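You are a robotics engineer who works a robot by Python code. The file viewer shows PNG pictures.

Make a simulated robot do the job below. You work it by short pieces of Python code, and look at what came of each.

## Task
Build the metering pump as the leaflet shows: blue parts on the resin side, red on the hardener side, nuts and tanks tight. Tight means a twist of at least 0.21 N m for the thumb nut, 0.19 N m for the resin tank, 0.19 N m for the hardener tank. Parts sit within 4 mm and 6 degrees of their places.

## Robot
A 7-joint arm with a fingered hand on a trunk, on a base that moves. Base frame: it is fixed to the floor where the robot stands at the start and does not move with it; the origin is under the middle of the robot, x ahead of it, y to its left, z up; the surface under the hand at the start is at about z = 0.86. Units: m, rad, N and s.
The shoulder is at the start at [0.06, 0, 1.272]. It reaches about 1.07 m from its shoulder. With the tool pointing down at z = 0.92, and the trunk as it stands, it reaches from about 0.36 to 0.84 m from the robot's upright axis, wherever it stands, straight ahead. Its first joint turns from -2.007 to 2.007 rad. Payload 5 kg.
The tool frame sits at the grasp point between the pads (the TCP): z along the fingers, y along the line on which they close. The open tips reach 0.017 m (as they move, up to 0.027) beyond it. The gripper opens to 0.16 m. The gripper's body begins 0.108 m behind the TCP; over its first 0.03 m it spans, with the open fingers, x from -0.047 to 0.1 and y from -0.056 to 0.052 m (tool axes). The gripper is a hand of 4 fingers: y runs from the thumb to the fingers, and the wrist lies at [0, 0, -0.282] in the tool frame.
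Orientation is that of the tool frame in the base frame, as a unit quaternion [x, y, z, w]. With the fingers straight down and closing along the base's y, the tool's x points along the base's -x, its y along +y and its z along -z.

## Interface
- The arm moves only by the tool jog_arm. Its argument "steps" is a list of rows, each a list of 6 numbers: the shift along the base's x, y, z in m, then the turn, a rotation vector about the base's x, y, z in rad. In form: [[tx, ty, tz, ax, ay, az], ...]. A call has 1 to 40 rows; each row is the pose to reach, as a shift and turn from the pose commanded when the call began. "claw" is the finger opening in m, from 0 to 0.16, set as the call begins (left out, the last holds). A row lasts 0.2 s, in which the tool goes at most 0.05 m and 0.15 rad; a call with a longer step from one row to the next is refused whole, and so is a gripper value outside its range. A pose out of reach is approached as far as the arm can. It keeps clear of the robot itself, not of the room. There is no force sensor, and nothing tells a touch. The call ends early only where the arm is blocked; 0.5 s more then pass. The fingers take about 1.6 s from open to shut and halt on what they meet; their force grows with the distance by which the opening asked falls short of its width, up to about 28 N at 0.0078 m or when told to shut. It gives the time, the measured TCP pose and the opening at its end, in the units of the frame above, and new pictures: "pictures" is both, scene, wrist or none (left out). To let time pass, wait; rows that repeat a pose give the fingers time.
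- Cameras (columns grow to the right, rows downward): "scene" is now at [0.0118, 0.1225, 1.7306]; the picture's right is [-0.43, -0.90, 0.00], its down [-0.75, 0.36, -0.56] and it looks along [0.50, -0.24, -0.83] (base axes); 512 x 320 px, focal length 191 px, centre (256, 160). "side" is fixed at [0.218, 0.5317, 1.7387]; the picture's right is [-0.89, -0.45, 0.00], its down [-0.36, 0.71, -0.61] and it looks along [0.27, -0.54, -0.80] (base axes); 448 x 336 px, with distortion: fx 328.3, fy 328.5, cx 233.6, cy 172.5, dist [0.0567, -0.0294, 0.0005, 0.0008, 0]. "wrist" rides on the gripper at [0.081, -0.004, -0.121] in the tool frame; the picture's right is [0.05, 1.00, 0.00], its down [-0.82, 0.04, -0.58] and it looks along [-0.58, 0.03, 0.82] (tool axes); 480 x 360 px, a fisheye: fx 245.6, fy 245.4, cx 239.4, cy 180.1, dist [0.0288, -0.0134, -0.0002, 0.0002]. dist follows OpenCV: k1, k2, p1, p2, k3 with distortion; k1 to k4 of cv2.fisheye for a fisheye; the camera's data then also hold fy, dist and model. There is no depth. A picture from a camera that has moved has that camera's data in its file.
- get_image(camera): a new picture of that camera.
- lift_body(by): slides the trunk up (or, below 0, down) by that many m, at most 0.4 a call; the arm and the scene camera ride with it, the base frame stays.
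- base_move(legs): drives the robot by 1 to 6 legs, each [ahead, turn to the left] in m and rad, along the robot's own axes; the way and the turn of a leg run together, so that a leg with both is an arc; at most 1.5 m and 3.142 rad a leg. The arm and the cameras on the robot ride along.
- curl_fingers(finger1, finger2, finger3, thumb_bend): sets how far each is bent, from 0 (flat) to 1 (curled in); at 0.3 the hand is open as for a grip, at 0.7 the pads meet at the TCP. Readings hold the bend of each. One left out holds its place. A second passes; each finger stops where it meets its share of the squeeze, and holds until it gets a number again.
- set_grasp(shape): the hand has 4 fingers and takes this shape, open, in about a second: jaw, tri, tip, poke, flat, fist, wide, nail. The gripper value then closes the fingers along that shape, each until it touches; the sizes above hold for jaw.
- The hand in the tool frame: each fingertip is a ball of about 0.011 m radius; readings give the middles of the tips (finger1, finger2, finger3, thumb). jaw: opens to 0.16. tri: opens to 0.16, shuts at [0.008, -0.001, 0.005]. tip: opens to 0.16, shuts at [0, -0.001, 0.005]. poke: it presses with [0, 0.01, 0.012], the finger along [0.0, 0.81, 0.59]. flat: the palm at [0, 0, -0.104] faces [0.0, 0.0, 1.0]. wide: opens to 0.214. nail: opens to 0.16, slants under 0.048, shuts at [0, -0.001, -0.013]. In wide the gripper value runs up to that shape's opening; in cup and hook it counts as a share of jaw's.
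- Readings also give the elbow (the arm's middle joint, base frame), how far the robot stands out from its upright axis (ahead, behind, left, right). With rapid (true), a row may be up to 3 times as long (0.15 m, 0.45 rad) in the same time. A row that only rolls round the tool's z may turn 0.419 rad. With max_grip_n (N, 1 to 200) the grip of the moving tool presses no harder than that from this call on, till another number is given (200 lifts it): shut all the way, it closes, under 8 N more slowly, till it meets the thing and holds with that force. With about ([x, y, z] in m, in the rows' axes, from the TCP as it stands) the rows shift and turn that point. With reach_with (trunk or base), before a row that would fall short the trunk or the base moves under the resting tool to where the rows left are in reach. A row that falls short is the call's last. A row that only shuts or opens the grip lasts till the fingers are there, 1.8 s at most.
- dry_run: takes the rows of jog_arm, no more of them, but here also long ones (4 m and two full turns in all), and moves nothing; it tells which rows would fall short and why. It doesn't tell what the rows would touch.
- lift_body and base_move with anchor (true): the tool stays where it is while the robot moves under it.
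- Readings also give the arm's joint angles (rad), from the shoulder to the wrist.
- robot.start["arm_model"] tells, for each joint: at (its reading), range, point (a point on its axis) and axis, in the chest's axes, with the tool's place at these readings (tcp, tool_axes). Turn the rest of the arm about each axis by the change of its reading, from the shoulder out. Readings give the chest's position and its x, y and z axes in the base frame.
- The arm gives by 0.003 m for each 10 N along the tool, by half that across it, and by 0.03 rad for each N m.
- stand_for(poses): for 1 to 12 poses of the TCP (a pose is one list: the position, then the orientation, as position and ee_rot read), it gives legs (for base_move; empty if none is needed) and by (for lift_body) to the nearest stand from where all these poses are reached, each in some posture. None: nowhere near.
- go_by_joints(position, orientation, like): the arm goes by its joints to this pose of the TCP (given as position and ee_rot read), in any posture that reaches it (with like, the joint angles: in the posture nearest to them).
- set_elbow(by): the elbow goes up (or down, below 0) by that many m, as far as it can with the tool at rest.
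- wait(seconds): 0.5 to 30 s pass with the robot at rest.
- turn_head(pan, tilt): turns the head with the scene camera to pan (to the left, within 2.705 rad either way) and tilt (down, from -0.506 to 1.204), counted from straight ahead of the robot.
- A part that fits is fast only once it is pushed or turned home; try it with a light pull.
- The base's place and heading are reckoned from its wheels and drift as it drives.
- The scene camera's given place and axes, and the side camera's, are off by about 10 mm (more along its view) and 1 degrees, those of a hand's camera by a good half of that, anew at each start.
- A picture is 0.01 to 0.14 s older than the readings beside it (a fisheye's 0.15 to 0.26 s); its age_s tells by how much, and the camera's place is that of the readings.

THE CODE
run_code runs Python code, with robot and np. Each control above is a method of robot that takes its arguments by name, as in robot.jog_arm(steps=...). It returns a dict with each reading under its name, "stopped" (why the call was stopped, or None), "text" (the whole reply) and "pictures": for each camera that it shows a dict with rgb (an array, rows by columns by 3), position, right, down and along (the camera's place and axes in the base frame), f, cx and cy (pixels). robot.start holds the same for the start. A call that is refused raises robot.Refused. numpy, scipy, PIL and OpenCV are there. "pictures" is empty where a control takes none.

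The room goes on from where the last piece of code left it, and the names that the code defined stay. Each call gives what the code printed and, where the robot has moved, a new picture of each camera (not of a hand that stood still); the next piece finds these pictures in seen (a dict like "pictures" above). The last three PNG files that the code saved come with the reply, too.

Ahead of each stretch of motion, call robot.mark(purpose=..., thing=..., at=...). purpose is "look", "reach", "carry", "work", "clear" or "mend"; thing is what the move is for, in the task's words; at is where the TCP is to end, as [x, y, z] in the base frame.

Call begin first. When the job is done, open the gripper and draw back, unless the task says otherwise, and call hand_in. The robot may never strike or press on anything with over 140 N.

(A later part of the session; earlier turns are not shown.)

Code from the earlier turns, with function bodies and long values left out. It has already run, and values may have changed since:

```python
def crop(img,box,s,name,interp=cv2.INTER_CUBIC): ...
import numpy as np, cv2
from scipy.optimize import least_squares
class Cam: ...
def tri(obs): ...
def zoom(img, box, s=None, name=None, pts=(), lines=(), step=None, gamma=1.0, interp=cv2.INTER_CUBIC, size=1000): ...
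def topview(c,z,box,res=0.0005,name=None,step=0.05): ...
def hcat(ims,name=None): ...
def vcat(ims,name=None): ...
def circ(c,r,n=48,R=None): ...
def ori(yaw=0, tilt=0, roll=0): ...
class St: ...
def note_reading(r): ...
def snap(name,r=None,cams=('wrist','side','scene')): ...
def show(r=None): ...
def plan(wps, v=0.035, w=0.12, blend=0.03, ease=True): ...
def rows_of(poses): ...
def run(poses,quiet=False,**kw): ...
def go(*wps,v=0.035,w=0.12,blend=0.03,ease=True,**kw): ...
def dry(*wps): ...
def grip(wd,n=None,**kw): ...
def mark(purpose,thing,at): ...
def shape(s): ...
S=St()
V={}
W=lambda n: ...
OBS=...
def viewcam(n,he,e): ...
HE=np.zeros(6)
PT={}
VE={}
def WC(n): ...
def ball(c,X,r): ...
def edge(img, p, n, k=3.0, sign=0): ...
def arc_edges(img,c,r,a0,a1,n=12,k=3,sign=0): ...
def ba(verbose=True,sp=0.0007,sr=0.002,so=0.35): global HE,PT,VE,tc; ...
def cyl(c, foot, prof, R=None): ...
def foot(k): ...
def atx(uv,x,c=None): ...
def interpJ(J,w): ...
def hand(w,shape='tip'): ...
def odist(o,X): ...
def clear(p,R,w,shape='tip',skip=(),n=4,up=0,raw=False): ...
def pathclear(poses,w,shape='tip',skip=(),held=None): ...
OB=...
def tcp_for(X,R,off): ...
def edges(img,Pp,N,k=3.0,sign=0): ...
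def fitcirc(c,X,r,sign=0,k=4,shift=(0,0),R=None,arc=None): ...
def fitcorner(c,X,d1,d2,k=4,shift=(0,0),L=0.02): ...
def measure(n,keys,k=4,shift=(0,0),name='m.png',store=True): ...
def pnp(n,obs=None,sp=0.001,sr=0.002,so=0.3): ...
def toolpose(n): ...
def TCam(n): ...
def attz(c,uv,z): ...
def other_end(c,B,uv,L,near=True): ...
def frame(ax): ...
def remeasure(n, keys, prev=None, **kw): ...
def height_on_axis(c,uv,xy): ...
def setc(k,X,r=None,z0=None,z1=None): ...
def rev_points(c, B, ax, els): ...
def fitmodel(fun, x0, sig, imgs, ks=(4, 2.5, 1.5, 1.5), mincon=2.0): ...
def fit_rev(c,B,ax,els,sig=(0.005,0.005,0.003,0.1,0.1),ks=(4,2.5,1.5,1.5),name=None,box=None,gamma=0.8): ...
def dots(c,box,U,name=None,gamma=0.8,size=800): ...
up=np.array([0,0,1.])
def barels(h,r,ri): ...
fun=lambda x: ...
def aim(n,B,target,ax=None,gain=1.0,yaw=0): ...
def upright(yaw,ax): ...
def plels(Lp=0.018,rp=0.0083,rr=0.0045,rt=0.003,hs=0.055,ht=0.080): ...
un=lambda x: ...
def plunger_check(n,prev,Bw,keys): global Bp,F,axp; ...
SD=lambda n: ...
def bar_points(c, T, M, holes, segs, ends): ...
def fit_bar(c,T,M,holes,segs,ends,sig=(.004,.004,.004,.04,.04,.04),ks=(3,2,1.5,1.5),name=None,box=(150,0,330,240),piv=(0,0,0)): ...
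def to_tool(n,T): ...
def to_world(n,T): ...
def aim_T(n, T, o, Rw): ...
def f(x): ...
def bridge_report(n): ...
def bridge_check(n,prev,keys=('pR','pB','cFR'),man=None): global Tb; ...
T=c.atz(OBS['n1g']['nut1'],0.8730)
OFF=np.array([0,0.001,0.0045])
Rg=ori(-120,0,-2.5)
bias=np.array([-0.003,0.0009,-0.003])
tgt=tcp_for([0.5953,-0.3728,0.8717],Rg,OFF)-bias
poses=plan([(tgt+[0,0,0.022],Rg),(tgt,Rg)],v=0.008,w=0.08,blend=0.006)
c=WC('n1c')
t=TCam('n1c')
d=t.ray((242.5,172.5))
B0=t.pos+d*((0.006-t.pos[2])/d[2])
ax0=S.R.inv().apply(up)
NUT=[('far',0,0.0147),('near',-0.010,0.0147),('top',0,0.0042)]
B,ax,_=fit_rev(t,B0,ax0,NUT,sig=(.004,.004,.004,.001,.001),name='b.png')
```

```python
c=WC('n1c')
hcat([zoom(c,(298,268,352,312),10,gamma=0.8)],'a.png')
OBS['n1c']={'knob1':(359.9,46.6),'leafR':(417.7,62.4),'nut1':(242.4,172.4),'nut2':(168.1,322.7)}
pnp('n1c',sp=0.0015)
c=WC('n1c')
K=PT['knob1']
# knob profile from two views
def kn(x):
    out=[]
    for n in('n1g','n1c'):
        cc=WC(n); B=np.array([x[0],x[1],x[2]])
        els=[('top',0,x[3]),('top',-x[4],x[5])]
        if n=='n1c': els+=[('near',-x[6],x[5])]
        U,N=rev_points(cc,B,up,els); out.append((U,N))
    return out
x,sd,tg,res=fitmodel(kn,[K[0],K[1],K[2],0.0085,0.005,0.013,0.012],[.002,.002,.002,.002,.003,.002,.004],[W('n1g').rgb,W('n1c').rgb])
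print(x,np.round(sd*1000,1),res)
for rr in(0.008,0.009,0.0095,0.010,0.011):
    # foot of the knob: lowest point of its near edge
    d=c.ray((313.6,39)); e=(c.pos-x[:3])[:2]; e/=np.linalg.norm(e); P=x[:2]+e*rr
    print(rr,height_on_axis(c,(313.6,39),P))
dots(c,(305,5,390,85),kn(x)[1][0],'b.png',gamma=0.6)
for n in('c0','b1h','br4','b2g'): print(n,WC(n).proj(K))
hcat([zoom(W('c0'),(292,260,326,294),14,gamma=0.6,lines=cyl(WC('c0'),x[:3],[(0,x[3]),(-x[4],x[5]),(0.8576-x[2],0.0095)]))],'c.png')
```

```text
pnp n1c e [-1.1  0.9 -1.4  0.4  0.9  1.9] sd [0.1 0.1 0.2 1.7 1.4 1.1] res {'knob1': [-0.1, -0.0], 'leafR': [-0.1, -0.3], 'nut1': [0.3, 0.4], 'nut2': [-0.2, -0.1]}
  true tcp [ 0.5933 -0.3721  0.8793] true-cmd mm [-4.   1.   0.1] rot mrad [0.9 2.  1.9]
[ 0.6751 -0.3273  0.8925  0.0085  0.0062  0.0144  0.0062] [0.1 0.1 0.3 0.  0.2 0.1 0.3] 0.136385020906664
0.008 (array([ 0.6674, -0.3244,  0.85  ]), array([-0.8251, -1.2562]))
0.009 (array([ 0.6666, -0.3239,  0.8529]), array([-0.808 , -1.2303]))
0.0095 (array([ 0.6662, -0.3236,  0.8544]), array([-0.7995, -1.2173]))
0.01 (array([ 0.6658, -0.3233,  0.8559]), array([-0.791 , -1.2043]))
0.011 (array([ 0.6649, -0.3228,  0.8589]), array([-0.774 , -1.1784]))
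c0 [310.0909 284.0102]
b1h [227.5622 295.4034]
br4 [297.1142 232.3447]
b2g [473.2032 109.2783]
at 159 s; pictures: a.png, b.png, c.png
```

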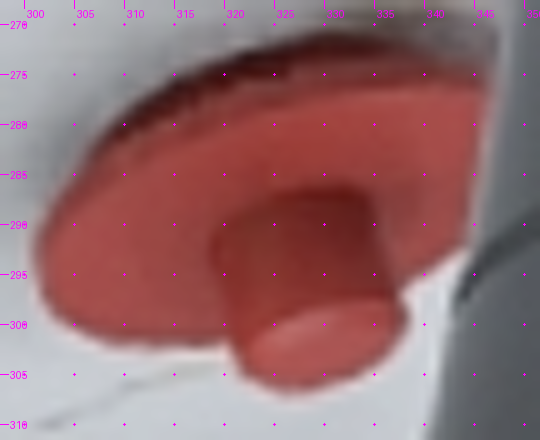

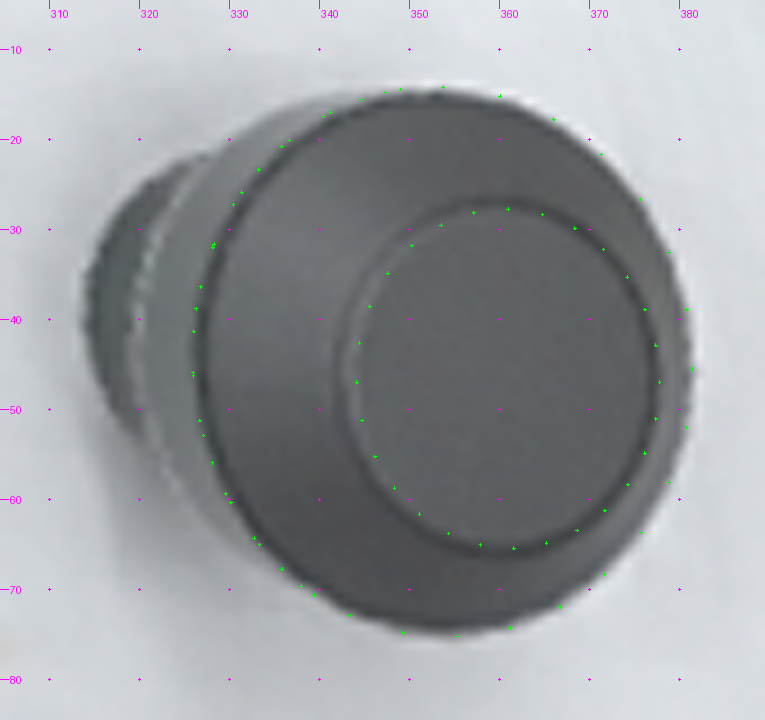

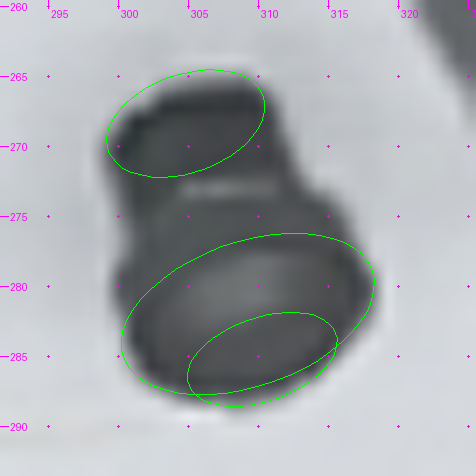

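```python
OB['table']=('b',0.75,0,0.4,0.8,-3.6,0.8,0.860)
def nutfit(n,B0=None,ax0=None,name='b.png',sig=(.004,.004,.004,.001,.001)):
    t=TCam(n)
    if B0 is None:
        d=t.ray((242,173)); B0=t.pos+d*((0.006-t.pos[2])/d[2])
    if ax0 is None: ax0=V[n]['R'].inv().apply(up)
    B,ax,_=fit_rev(t,B0,ax0,NUT,sig=sig,name=name); return B,ax
Rg=ori(-120,0,0)
run(plan([(S.cp+[0,0,0.0003],Rg)],w=0.025))
snap('n1d'); B,ax=nutfit('n1d')
zoom(W('n1d'),(150,120,330,230),5,'a.png',pts=[(241,173)])
```

```text
t=160.6 stop None p [ 0.5969 -0.3721  0.8793] err mm [-0.4  1.  -0.2] rot err mrad [-3.7  2.5 -1.7] w 0.0469 bend [0.03, 0.58, 0.01, 0.58]
   tips [[0.0301, 0.1221, -0.012], [-0.0003, 0.0334, 0.0062], [-0.0307, 0.1246, -0.0153], [0.0004, -0.0369, 0.0051]] J [0.656, 1.07, 0.079, 1.332, -0.333, 0.866, -0.243] chest [0.0004, -0.0005, 1.2723]
fit B [-0.0001 -0.0037  0.006 ] ax [-0.0044 -0.0003 -1.    ] sd [0.3 0.1 0.4 1.  1. ] res 0.18
at 161 s; pictures: scene, wrist, side, b.png, a.png
```

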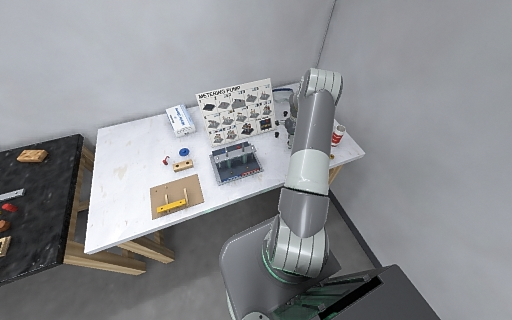

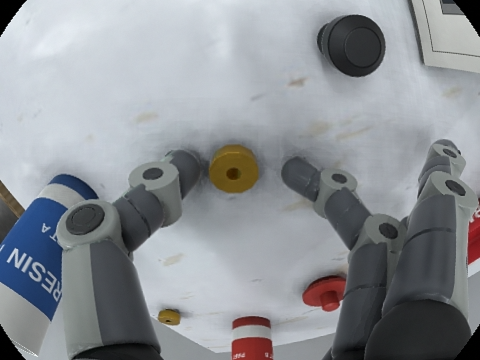

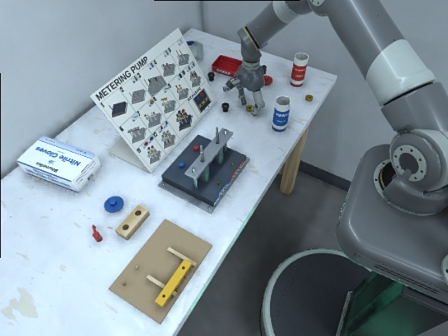

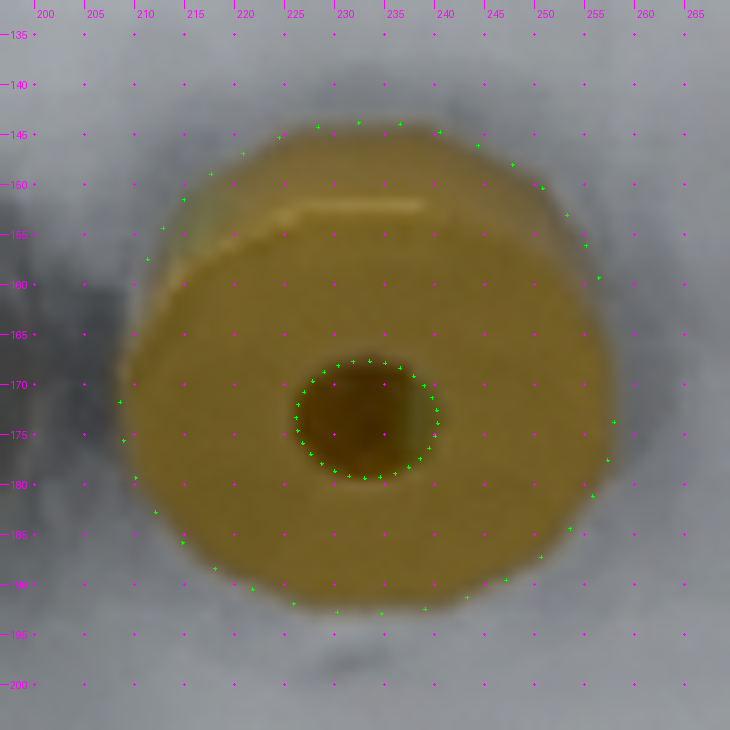

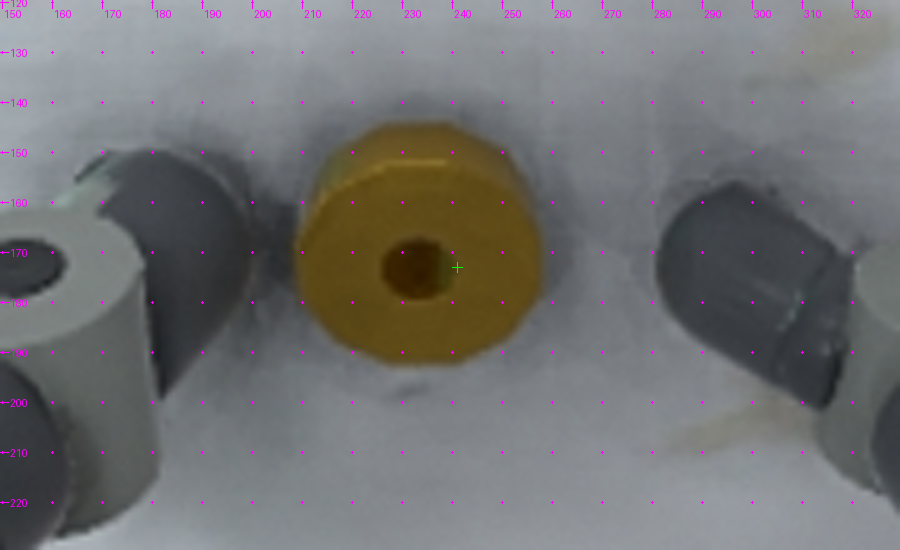

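```python
d=S.cR.apply([0,-0.004,0])
run([(S.cp+d,S.cR)],quiet=True)
grip(0.0,14)
snap('n1e'); B,ax=nutfit('n1e',sig=(.004,.004,.004,.05,.05))
zoom(W('n1e'),(150,120,330,230),5,'a.png',pts=[(241,173)])
```

```text
t=163.0 stop None p [ 0.5926 -0.3697  0.8788] err mm [-1.2  1.4 -0.7] rot err mrad [-4.5 -0.3 -1.7] w 0.0263 bend [0.14, 0.66, 0.11, 0.63]
   tips [[0.0292, 0.1083, -0.0018], [0.0007, 0.0203, 0.0071], [-0.0302, 0.1142, -0.0064], [0.0, -0.0271, 0.0031]] J [0.656, 1.061, 0.079, 1.353, -0.33, 0.85, -0.237] chest [0.0003, -0.0005, 1.2723]
fit B [-0.0007 -0.0009  0.0059] ax [ 0.0063  0.0001 -1.    ] sd [ 0.3  0.1  0.5 14.9 18.7] res 0.20
at 163 s; pictures: scene, wrist, side, b.png, a.png
```

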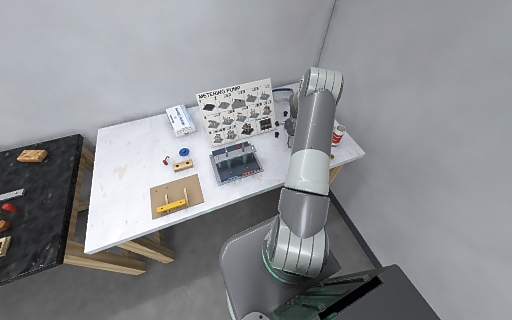

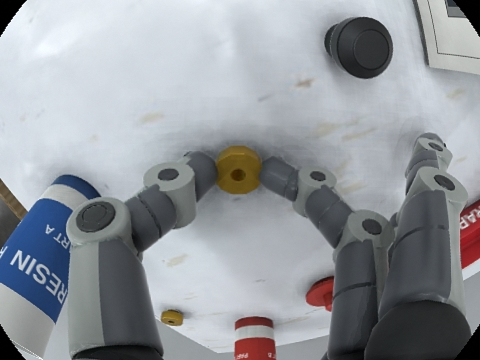

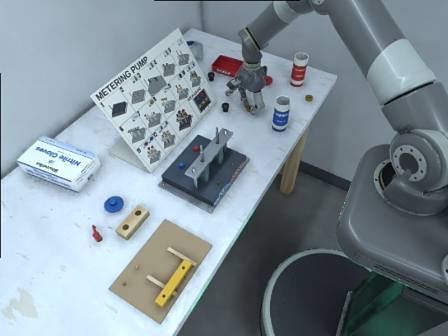

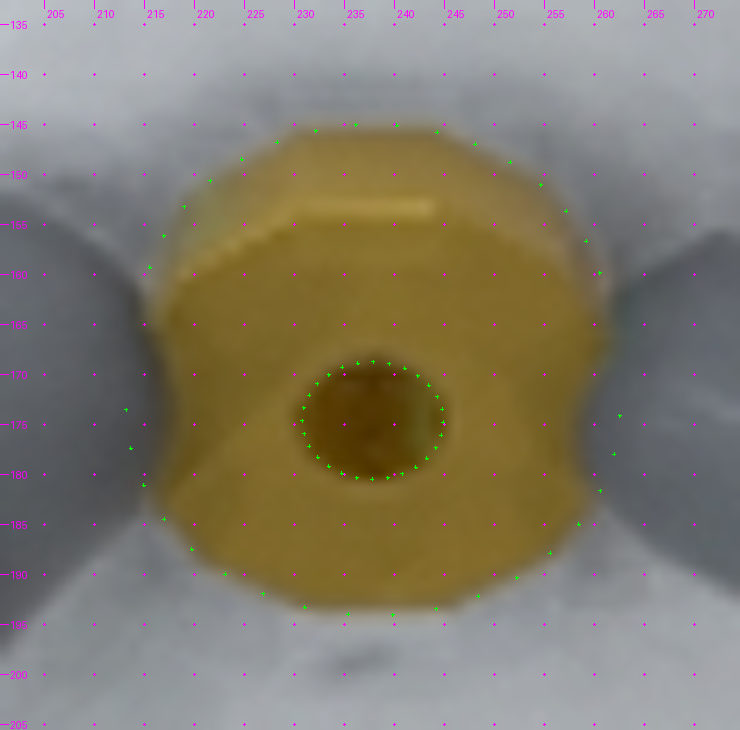

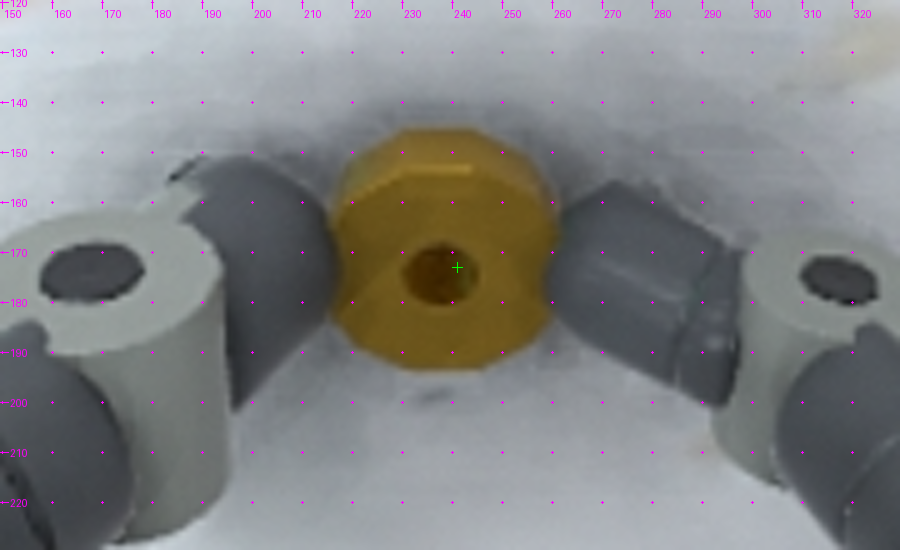

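```python
mark('carry','thumb nut',[PT['sR'][0],PT['sR'][1],1.02])
go((S.cp+[0,0,0.016],S.cR),v=0.006)
snap('n1l'); B,ax=nutfit('n1l',B,ax,sig=(.004,.004,.004,.08,.08))
zoom(W('n1l'),(150,120,330,230),5,'a.png',pts=[(241,173)])
```

```text
t=164.2 stop None p [ 0.5925 -0.3699  0.8952] err mm [-1.3  1.2 -0.3] rot err mrad [-6.2 -1.3 -2.7] w 0.025 bend [0.26, 0.65, 0.27, 0.63]
   tips [[0.0295, 0.0961, 0.0036], [0.0007, 0.0203, 0.0071], [-0.0309, 0.0956, 0.0041], [-0.0002, -0.0256, 0.0037]] J [0.656, 1.03, 0.079, 1.365, -0.332, 0.871, -0.244] chest [0.0003, -0.0004, 1.2723]
fit B [-0.0006 -0.0003  0.0061] ax [ 0.0054  0.0037 -1.    ] sd [ 0.3  0.1  0.5 15.2 18.2] res 0.22
at 164 s; pictures: scene, wrist, side, b.png, a.png
```

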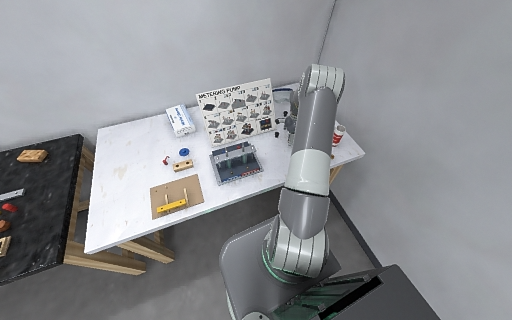

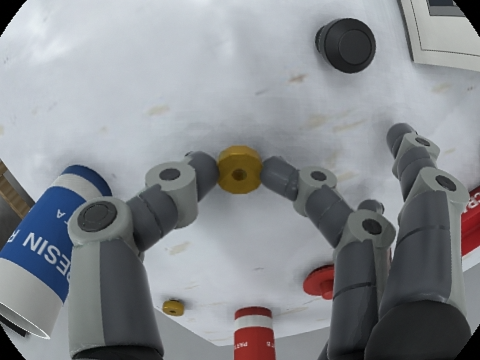

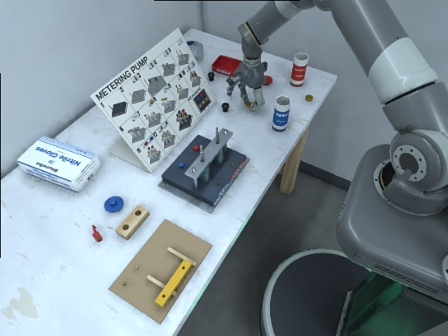

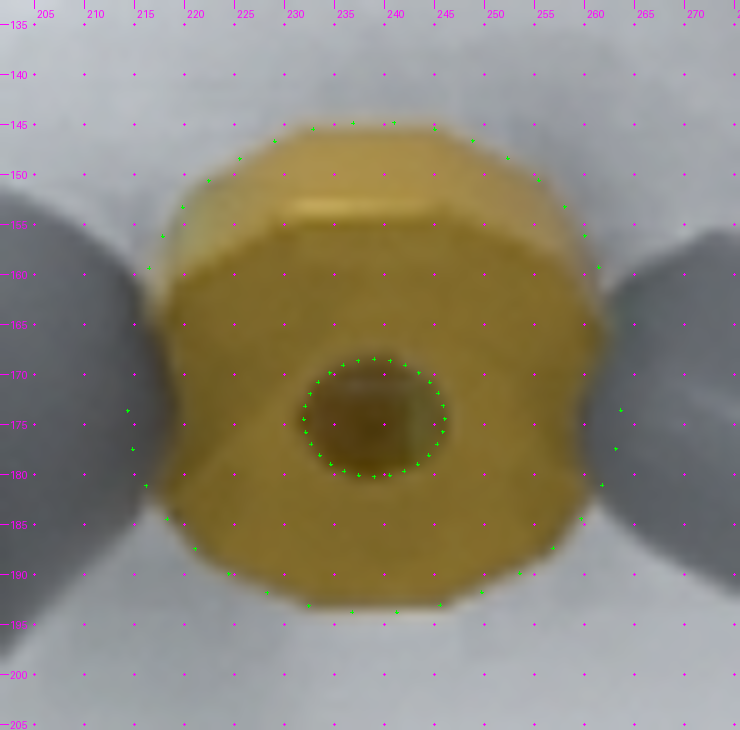

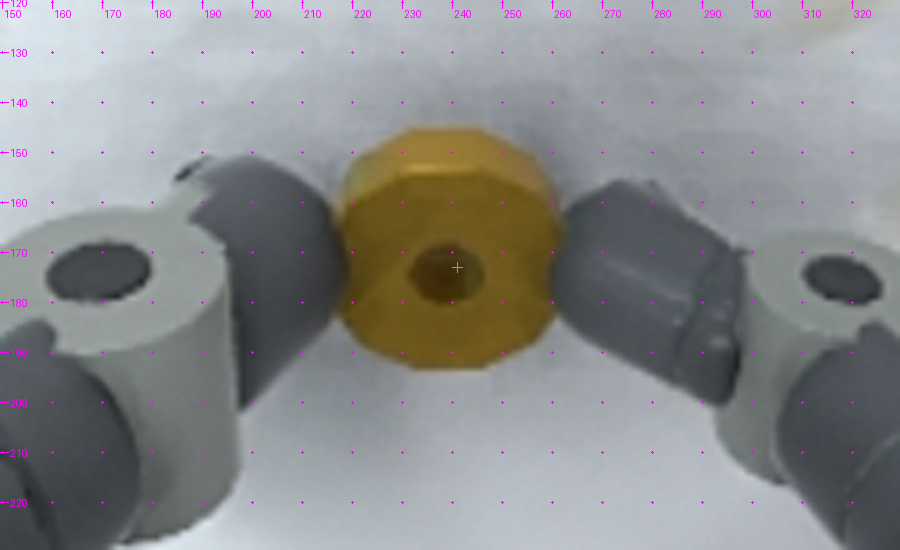

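```python
OB.pop('nut1',None)
sR=PT['sR']; Rp=ori(-38)
bias=np.array([-0.0015,0,-0.001])
tgt=tcp_for([sR[0],sR[1],1.0195],Rp,B)-bias; print(tgt)
wps=[(S.cp+[0,0.005,0.06],ori(-112)),((0.570,-0.19,1.05),ori(-55)),(tgt+[0,-0.004,0.018],Rp),(tgt,Rp)]
poses=plan(wps,v=0.028,w=0.12,blend=0.02)
held=np.array([[0.009*np.cos(a),0.009*np.sin(a),0.012,0.0065] for a in np.linspace(0,6.28,8)])
print(pathclear(poses,0.026,'tip',skip=('table',),held=held))
run(poses)
snap('n1h'); c=WC('n1h')
zoom(c,(0,0,480,360),2,'a.png',step=20,pts=[c.proj(PT[k]) for k in('pR','pB','cBR','cBB','cFR','cFB','sB','sR','nR','nB')])
B,ax=nutfit('n1h',B,ax,sig=(.004,.004,.004,.08,.08))
```

```text
[ 0.5628 -0.1122  1.0266]
studR/held@15 9 plR/f2_tip@15 12 plRt/f2_tip@15 12 bridge/held@15 22 plBt/f1@15 29 of 16 rows
t=167.8 stop None p [ 0.5622 -0.1117  1.0261] err mm [-0.6  0.5 -0.5] rot err mrad [ 0.  0. -3.] w 0.025 bend [0.27, 0.65, 0.27, 0.63]
   tips [[0.0301, 0.0951, 0.0052], [0.0007, 0.0203, 0.0071], [-0.0309, 0.0956, 0.0041], [-0.0002, -0.0256, 0.0037]] J [0.588, 0.583, 0.452, 1.908, -0.59, 0.855, -1.052] chest [0.0006, 0.0001, 1.2715]
fit B [-0.0005 -0.0002  0.0059] ax [-0.0024  0.0047 -1.    ] sd [ 0.4  0.1  0.5 14.6 15.5] res 0.20
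at 168 s; pictures: scene, wrist, side, a.png, b.png
```

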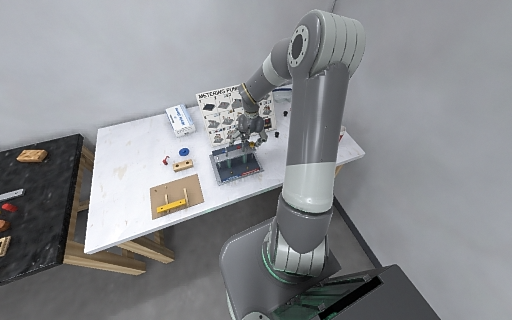

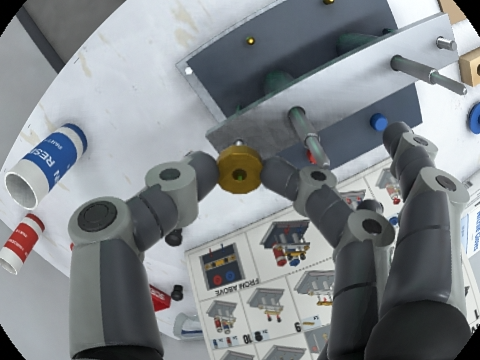

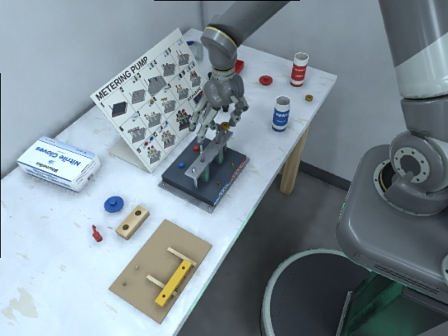

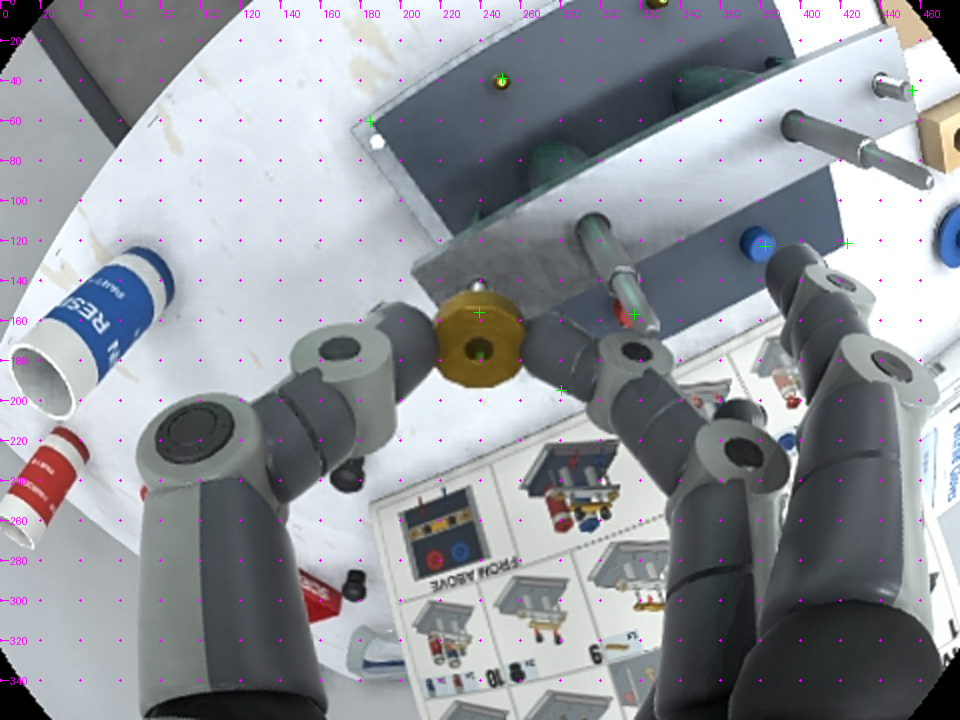

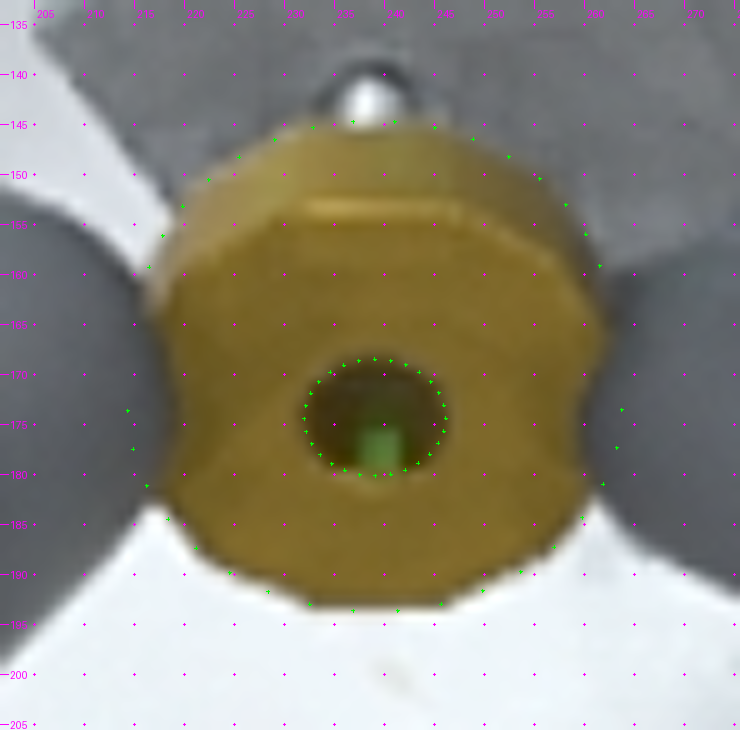

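```python
measure('n1h',['pB','cFR','cBB','sB','nR'],k=4)
OBS['n1h']['leafR']=(185.2,250.6)
pnp('n1h')
c=WC('n1h')
st=lambda s:cyl(c,[s[0],s[1],0],[(0.986,0.004),(0.986,0.0052),(0.997,0.004),(1.0,0.0025)])
hcat([zoom(c,(222,130,256,160),12,lines=st(PT['sR'])),zoom(c,(428,28,466,58),12,lines=st(PT['sB'])),zoom(c,(175,240,200,262),12,pts=[c.proj(PT['leafR'])])],'a.png')
p,R=toolpose('n1h'); print('nut top world',p+R.apply(B),'axis',R.apply(ax),'stud',PT['sR'])
```

```text
pB [381.  123.9] d [-1.6  1. ] r 0.0079 res 0.13 con 25
cFR [185.2  61.2] d [0.3 0.7] r 0.0000 res 0.07 con 50
cBB [422.2 122. ] d [-1.5  0.6] r 0.0000 res 0.09 con 95
sB [456.5  45.4] d [0.3 0.5] r 0.0007 res 0.12 con 51
nR [250.6  40.7] d [-0.6  1.5] r 0.0016 res 0.08 con 86
pnp n1h e [-0.8  1.   1.1 -2.  -1.  -0.2] sd [0.3 0.3 0.5 1.7 1.7 1.1] res {'pB': [0.8, -0.5], 'cFR': [-0.2, 0.1], 'cBB': [0.8, -0.2], 'sB': [-1.5, 0.7], 'nR': [0.3, -0.4], 'leafR': [-0.7, 0.8]}
  true tcp [ 0.562  -0.1127  1.0257] true-cmd mm [-0.8 -0.5 -0.9] rot mrad [ 2.4  0.6 -3.9]
nut top world [ 0.5622 -0.1132  1.0198] axis [ 0.0054 -0.0001  1.    ] stud [ 0.5616 -0.1128  1.    ]
at 168 s; pictures: m.png, a.png
```

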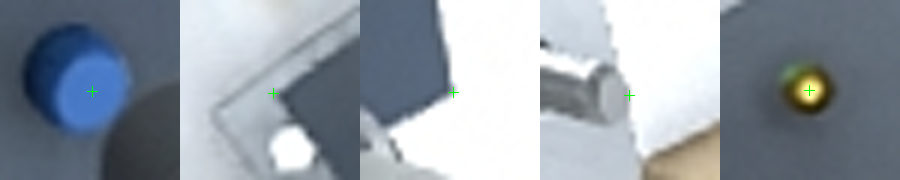

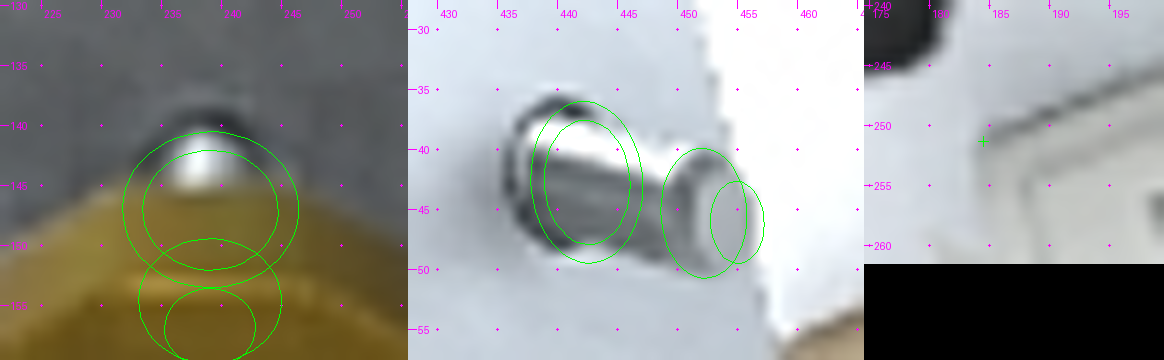

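```python
OBS['n1h']['sB']=(453.3,45.6); OBS['n1h']['leafR']=(184.8,251.6)
pnp('n1h')
c=WC('n1h')
st=lambda s,z=0.985:cyl(c,[s[0],s[1],0],[(z,0.004),(z,0.0052),(0.999,0.004),(1.0,0.0033)])
pl=lambda s:cyl(c,[s[0],s[1],0],[(0.985,0.005),(1.025,0.005),(1.052,0.002)])
hcat([zoom(c,(222,130,256,160),12,lines=st(PT['sR'])),zoom(c,(428,28,466,58),12,lines=st(PT['sB']))],'a.png')
hcat([zoom(c,(280,100,340,175),7,lines=pl((0.5647,-0.0666))),zoom(c,(385,48,472,100),7,lines=pl((0.5695,0.0162)))],'b.png')
p,R=toolpose('n1h'); print('nut top world',p+R.apply(B),'axis',R.apply(ax),'stud',PT['sR'])
```

```text
pnp n1h e [-0.6  1.1  2.2  0.5  2.3  0.2] sd [0.3 0.3 0.3 1.4 1.6 1. ] res {'pB': [0.1, -0.5], 'cFR': [-0.1, 0.4], 'cBB': [0.1, -0.1], 'sB': [0.2, 0.2], 'nR': [0.0, -0.1], 'leafR': [-0.4, -0.0]}
  true tcp [ 0.5621 -0.1126  1.0268] true-cmd mm [-0.7 -0.4  0.2] rot mrad [ 4.9  3.9 -3.5]
nut top world [ 0.5623 -0.1131  1.0209] axis [ 0.0087 -0.0027  1.    ] stud [ 0.5616 -0.1128  1.    ]
at 168 s; pictures: a.png, b.png
```

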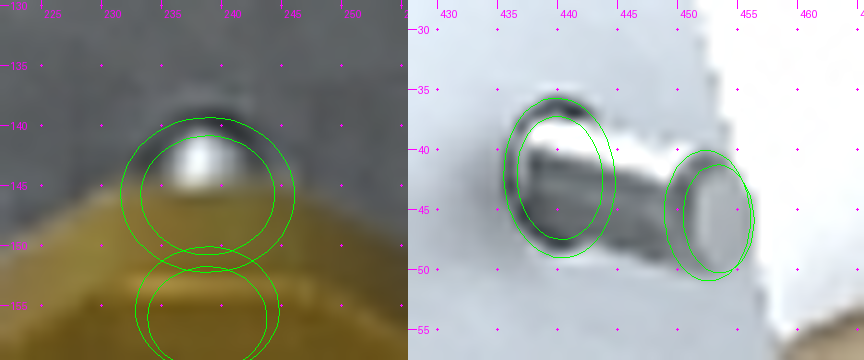

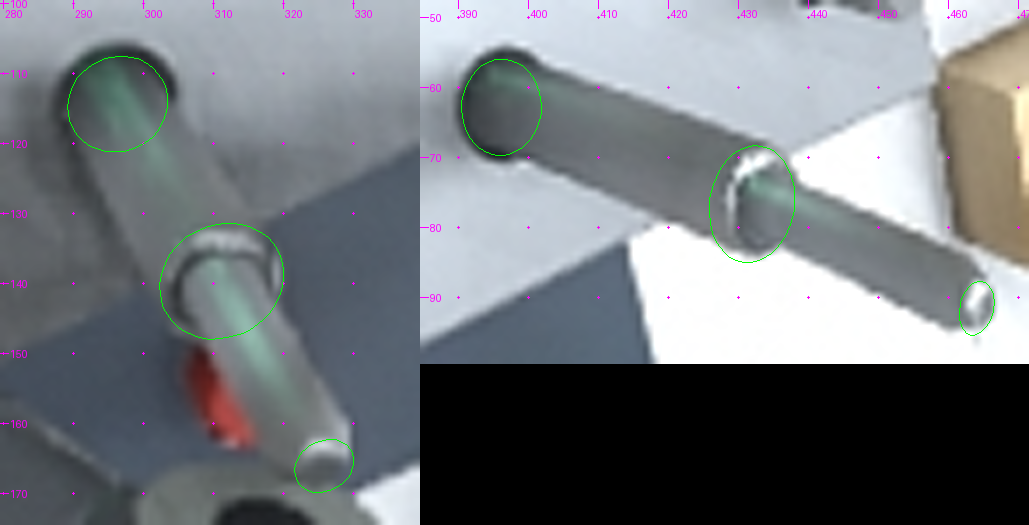

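```python
p1=S.cp+[-0.0006,0.0003,-0.005]; p2=p1+[0,0,-0.0065]
go((p1,S.cR),(p2,S.cR),v=0.003,blend=0.002)
snap('n1i'); VE['n1i']=VE['n1h'].copy()
B,ax=nutfit('n1i',B,ax,sig=(.004,.004,.004,.08,.08))
measure('n1i',['pB','cFR','cBB','nR'],k=4,name=None); pnp('n1i')
p,R=toolpose('n1i'); print('nut top world',p+R.apply(B),'axis',R.apply(ax))
```

```text
t=169.3 stop None p [ 0.5612 -0.1118  1.0156] err mm [-1.   0.1  0.5] rot err mrad [ 1.9 -0.7 -3. ] w 0.025 bend [0.27, 0.65, 0.27, 0.63]
   tips [[0.0301, 0.0951, 0.0052], [0.0007, 0.0203, 0.0071], [-0.0309, 0.0956, 0.0041], [-0.0002, -0.0256, 0.0037]] J [0.581, 0.602, 0.443, 1.911, -0.593, 0.829, -1.035] chest [0.0006, 0.0002, 1.2715]
fit B [-0.     -0.0002  0.0052] ax [ 0.0103  0.0271 -0.9996] sd [ 0.4  0.1  0.6 15.9 18.8] res 0.23
pB [383.5 126.1] d [-2.  -1.7] r 0.0050 res 0.47 con 29
cFR [182.8  62.8] d [-0.1 -1.3] r 0.0000 res 0.09 con 48
cBB [427.4 125.3] d [ 0.4 -0.6] r 0.0000 res 0.06 con 99
nR [251.   41.1] d [ 0.  -1.1] r 0.0015 res 0.09 con 88
pnp n1i e [ 0.1  0.6  2.6  0.1 -0.1  0.8] sd [0.3 0.3 0.6 1.9 1.9 1.3] res {'pB': [1.9, 0.6], 'cFR': [-0.1, 0.1], 'cBB': [-0.6, -0.4], 'nR': [-0.1, -0.2]}
  true tcp [ 0.5622 -0.1125  1.0167] true-cmd mm [-0.  -0.6  1.6] rot mrad [ 3.4  2.5 -4.2]
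nut top world [ 0.562  -0.1126  1.0115] axis [0.0112 0.0242 0.9996]
at 169 s; pictures: scene, wrist, side, b.png
```

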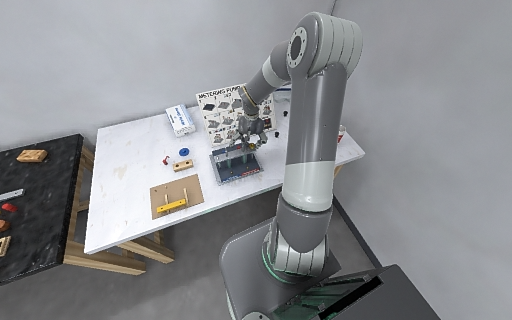

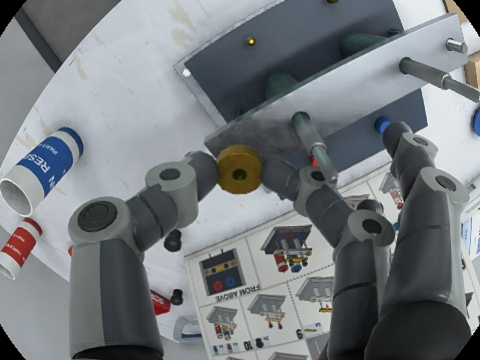

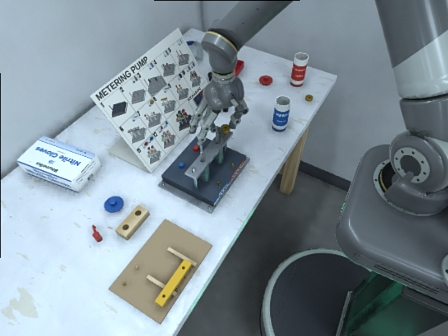

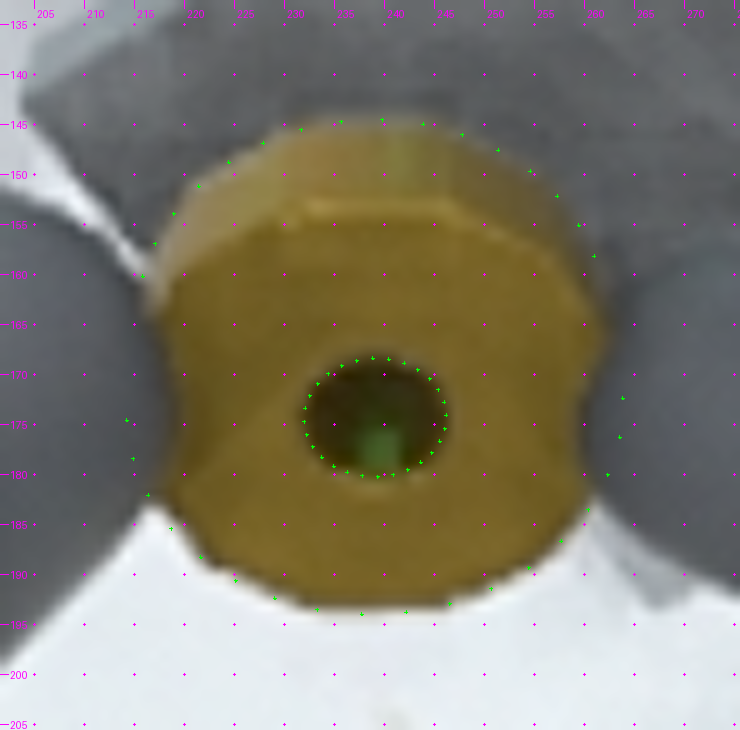

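```python
def track(n0,n1,pts,win=15,sp=0.002,sr=0.004,verbose=True):
    # follow world points from view n0 (pose known) into view n1 and solve the pose of n1
    c0=WC(n0); VE[n1]=VE.get(n1,VE.get(n0,np.zeros(6))).copy()
    g=lambda n:cv2.cvtColor(W(n).rgb,cv2.COLOR_RGB2GRAY).astype(np.float32)
    g0,g1=g(n0),g(n1); X=[];U=[]
    for it in range(2):
        c1=WC(n1); X=[];U=[]
        for P,nrm,half in pts:
            F=frame(np.array(nrm,float)+1e-9); s=np.linspace(-half,half,31); G=P+s[None,:,None]*F[:,0]+s[:,None,None]*F[:,1]
            u0=c0.proj(G).astype(np.float32); u1=c1.proj(G).astype(np.float32)
            if min(u0.min(),u1.min())<2 or max(u0[...,0].max(),u1[...,0].max())>477 or max(u0[...,1].max(),u1[...,1].max())>357: continue
            a=cv2.remap(g0,u0[...,0],u0[...,1],cv2.INTER_CUBIC); a=(a-a.mean())/(a.std()+1e-6)
            def f(d):
                b=cv2.remap(g1,u1[...,0]+np.float32(d[0]),u1[...,1]+np.float32(d[1]),cv2.INTER_CUBIC); return float(np.mean(a*(b-b.mean())/(b.std()+1e-6)))
            best=max(((f((i,j)),i,j) for i in np.arange(-4,4.1,1) for j in np.arange(-4,4.1,1)))
            for stp in(0.25,0.0625):
                best=max(((f((best[1]+i*stp,best[2]+j*stp)),best[1]+i*stp,best[2]+j*stp) for i in range(-3,4) for j in range(-3,4)))
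            if best[0]>0.85: X.append(P); U.append(c1.proj(P)+best[1:])
        X=np.array(X);U=np.array(U)
        s=least_squares(lambda e:np.r_[e[:3]/sp,e[3:]/sr,((viewcam(n1,HE,e).proj(X)-U)/0.2).ravel()],VE[n1],x_scale=0.001,loss='soft_l1',f_scale=2); VE[n1]=s.x
    p,R=toolpose(n1)
    if verbose: print('track',n1,len(X),'pts, res %.2f'%np.median(abs(s.fun[6:])*0.2),'true tcp',p,'true-cmd',np.round((p-V[n1]['cp'])*1000,1),'rot',np.round((R*V[n1]['cR'].inv()).as_rotvec()*1000,1))
    return p,R
c=WC('n1h')
BRC=[c.atz((205.5,135.5),0.985),c.atz((447.3,13.5),0.985)]; print(BRC)
LM=[(PT['cFR'],up,0.012),(PT['cBB'],up,0.012),(PT['nR'],up,0.008),(PT['nB'],up,0.008),(PT['leafR'],up,0.02),(BRC[0],up,0.005),(BRC[1],up,0.007),(np.array([0.5695,0.0162,0.985]),up,0.008),(np.array([0.5647,-0.0666,0.985]),up,0.008),(np.array([0.5725,0.0623,0.985]),up,0.008),(np.array([0.6755,-0.3277,0.88]),up,0.02),(PT['pB'],up,0.012),(PT['pR'],up,0.012),(PT['cFB'],up,0.012),(PT['cBR'],up,0.012)]
track('n1h','n1i',LM)
go((S.cp+[0,0,-0.003],S.cR),v=0.0015,ease=False)
snap('n1j'); p,R=track('n1h','n1j',LM)
B,ax=nutfit('n1j',B,ax,sig=(.004,.004,.004,.08,.08))
print('nut top world',p+R.apply(B),'axis',R.apply(ax))
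```

```text
[array([ 0.5411, -0.1269,  0.985 ]), array([0.5547, 0.08  , 0.985 ])]
track n1i 10 pts, res 0.15 true tcp [ 0.5618 -0.113   1.0158] true-cmd [-0.4 -1.1  0.7] rot [ 5.8  0.1 -5.4]
t=170.0 stop None p [ 0.562  -0.1112  1.0116] err mm [-0.2  0.7 -0.5] rot err mrad [ 1.9 -0.7 -3. ] w 0.025 bend [0.27, 0.65, 0.27, 0.63]
   tips [[0.0301, 0.0951, 0.0052], [0.0007, 0.0203, 0.0071], [-0.0309, 0.0956, 0.0041], [-0.0002, -0.0256, 0.0037]] J [0.578, 0.607, 0.44, 1.911, -0.595, 0.822, -1.031] chest [0.0005, 0.0002, 1.2715]
track n1j 9 pts, res 0.12 true tcp [ 0.5621 -0.1131  1.0118] true-cmd [-0.1 -1.2 -0.3] rot [ 6.3  2.4 -4.4]
fit B [ 0.0001 -0.0002  0.0051] ax [-0.0036  0.0269 -0.9996] sd [ 0.4  0.1  0.7 15.6 18. ] res 0.20
nut top world [ 0.5619 -0.1132  1.0068] axis [0.0218 0.0126 0.9997]
at 170 s; pictures: scene, wrist, side, b.png
```

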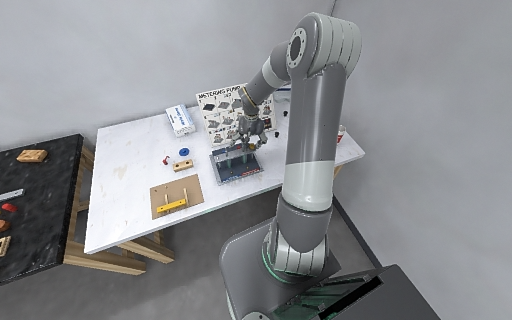

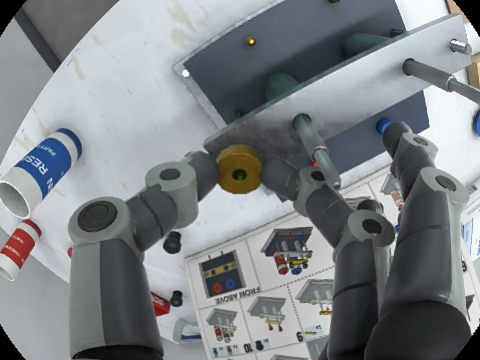

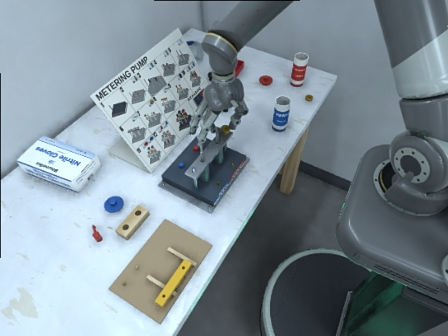

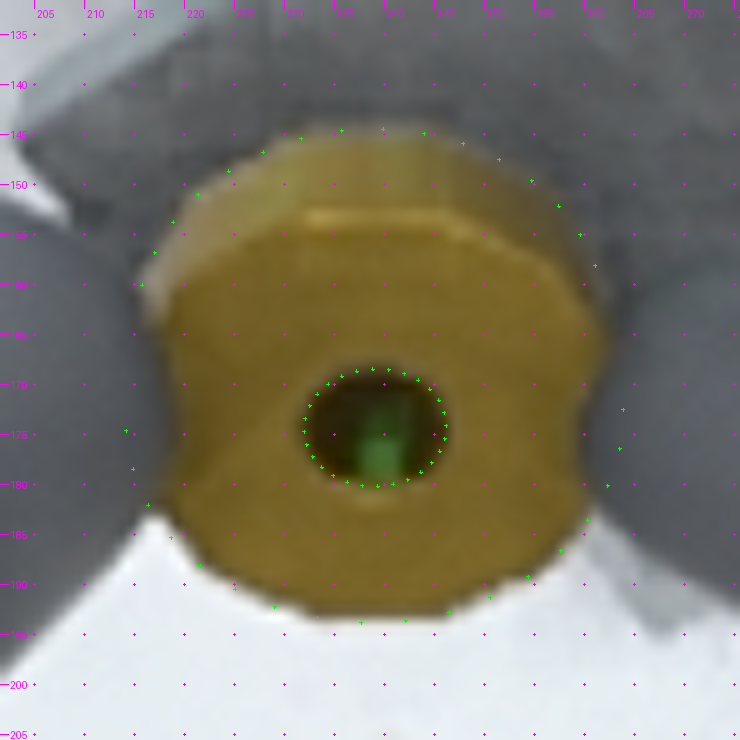

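```python
go((S.cp+[0,0,-0.004],S.cR),v=0.002,ease=False)
snap('n1k'); p,R=track('n1h','n1k',LM)
B,ax=nutfit('n1k',B,ax,sig=(.004,.004,.004,.08,.08))
print('nut top world',p+R.apply(B),'axis',R.apply(ax))
```

```text
t=170.6 stop None p [ 0.5623 -0.111   1.0092] err mm [0.1 0.9 1.1] rot err mrad [ 1.9 -0.7 -3. ] w 0.0249 bend [0.27, 0.65, 0.27, 0.63]
   tips [[0.0301, 0.0951, 0.0052], [0.0007, 0.0203, 0.0071], [-0.0309, 0.0956, 0.0041], [-0.0002, -0.0256, 0.0037]] J [0.576, 0.614, 0.436, 1.911, -0.597, 0.813, -1.025] chest [0.0005, -0.0, 1.2715]
track n1k 7 pts, res 0.09 true tcp [ 0.5625 -0.1133  1.0086] true-cmd [ 0.3 -1.4  0.5] rot [ 7.   4.1 -4.9]
fit B [ 0.0004 -0.0004  0.0049] ax [ 0.0069  0.0205 -0.9998] sd [ 0.4  0.1  0.6 15.9 17.5] res 0.20
nut top world [ 0.5619 -0.1133  1.0037] axis [0.0114 0.0134 0.9998]
at 171 s; pictures: scene, wrist, side, b.png
```

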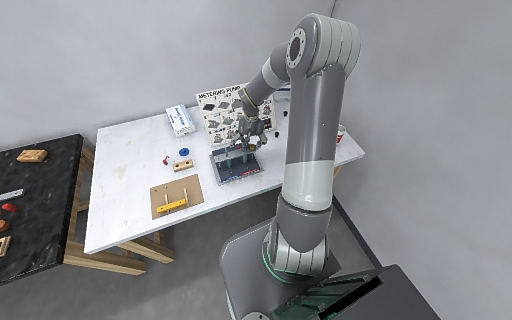

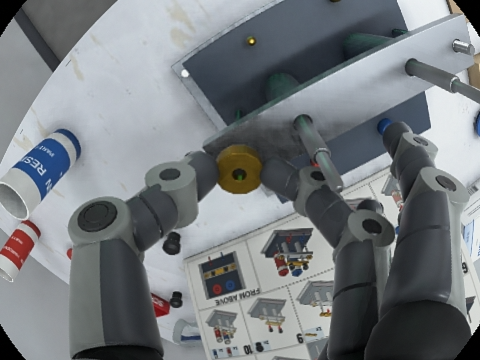

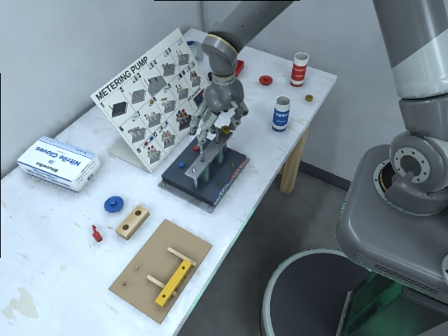

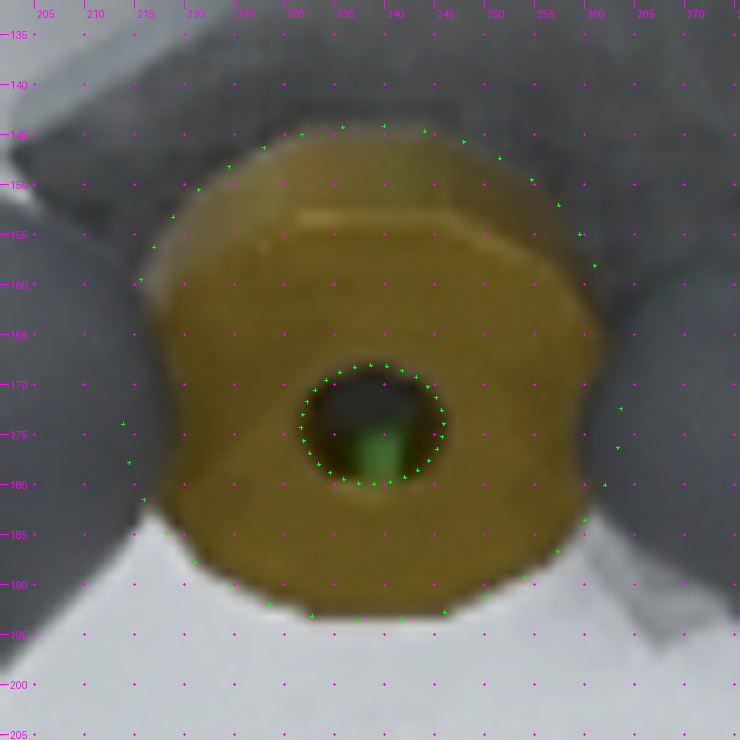

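```python
go((S.cp+[0,0,-0.0025],S.cR),v=0.0015,ease=False)
snap('n1m'); p,R=track('n1h','n1m',LM)
B,ax=nutfit('n1m',B,ax,sig=(.004,.004,.004,.08,.08))
print('nut top world',p+R.apply(B),'axis',R.apply(ax))
```

```text
t=171.2 stop None p [ 0.5621 -0.1112  1.0087] err mm [-0.1  0.7  3.1] rot err mrad [ 1.2 -2.5 -3. ] w 0.0249 bend [0.27, 0.65, 0.27, 0.63]
   tips [[0.0301, 0.0951, 0.0052], [0.0007, 0.0206, 0.0065], [-0.0309, 0.0956, 0.0041], [0.0003, -0.0247, 0.0026]] J [0.576, 0.614, 0.436, 1.911, -0.597, 0.81, -1.025] chest [0.0003, 0.0001, 1.2716]
track n1m 7 pts, res 0.08 true tcp [ 0.5623 -0.1135  1.0073] true-cmd [ 0.1 -1.6  1.7] rot [ 6.9  2.5 -4.4]
fit B [ 0.     -0.0002  0.0042] ax [ 0.0055  0.0249 -0.9997] sd [ 0.4  0.1  0.6 15.  18.8] res 0.24
nut top world [ 0.5621 -0.1136  1.0031] axis [0.0135 0.016  0.9998]
at 171 s; pictures: scene, wrist, side, b.png
```

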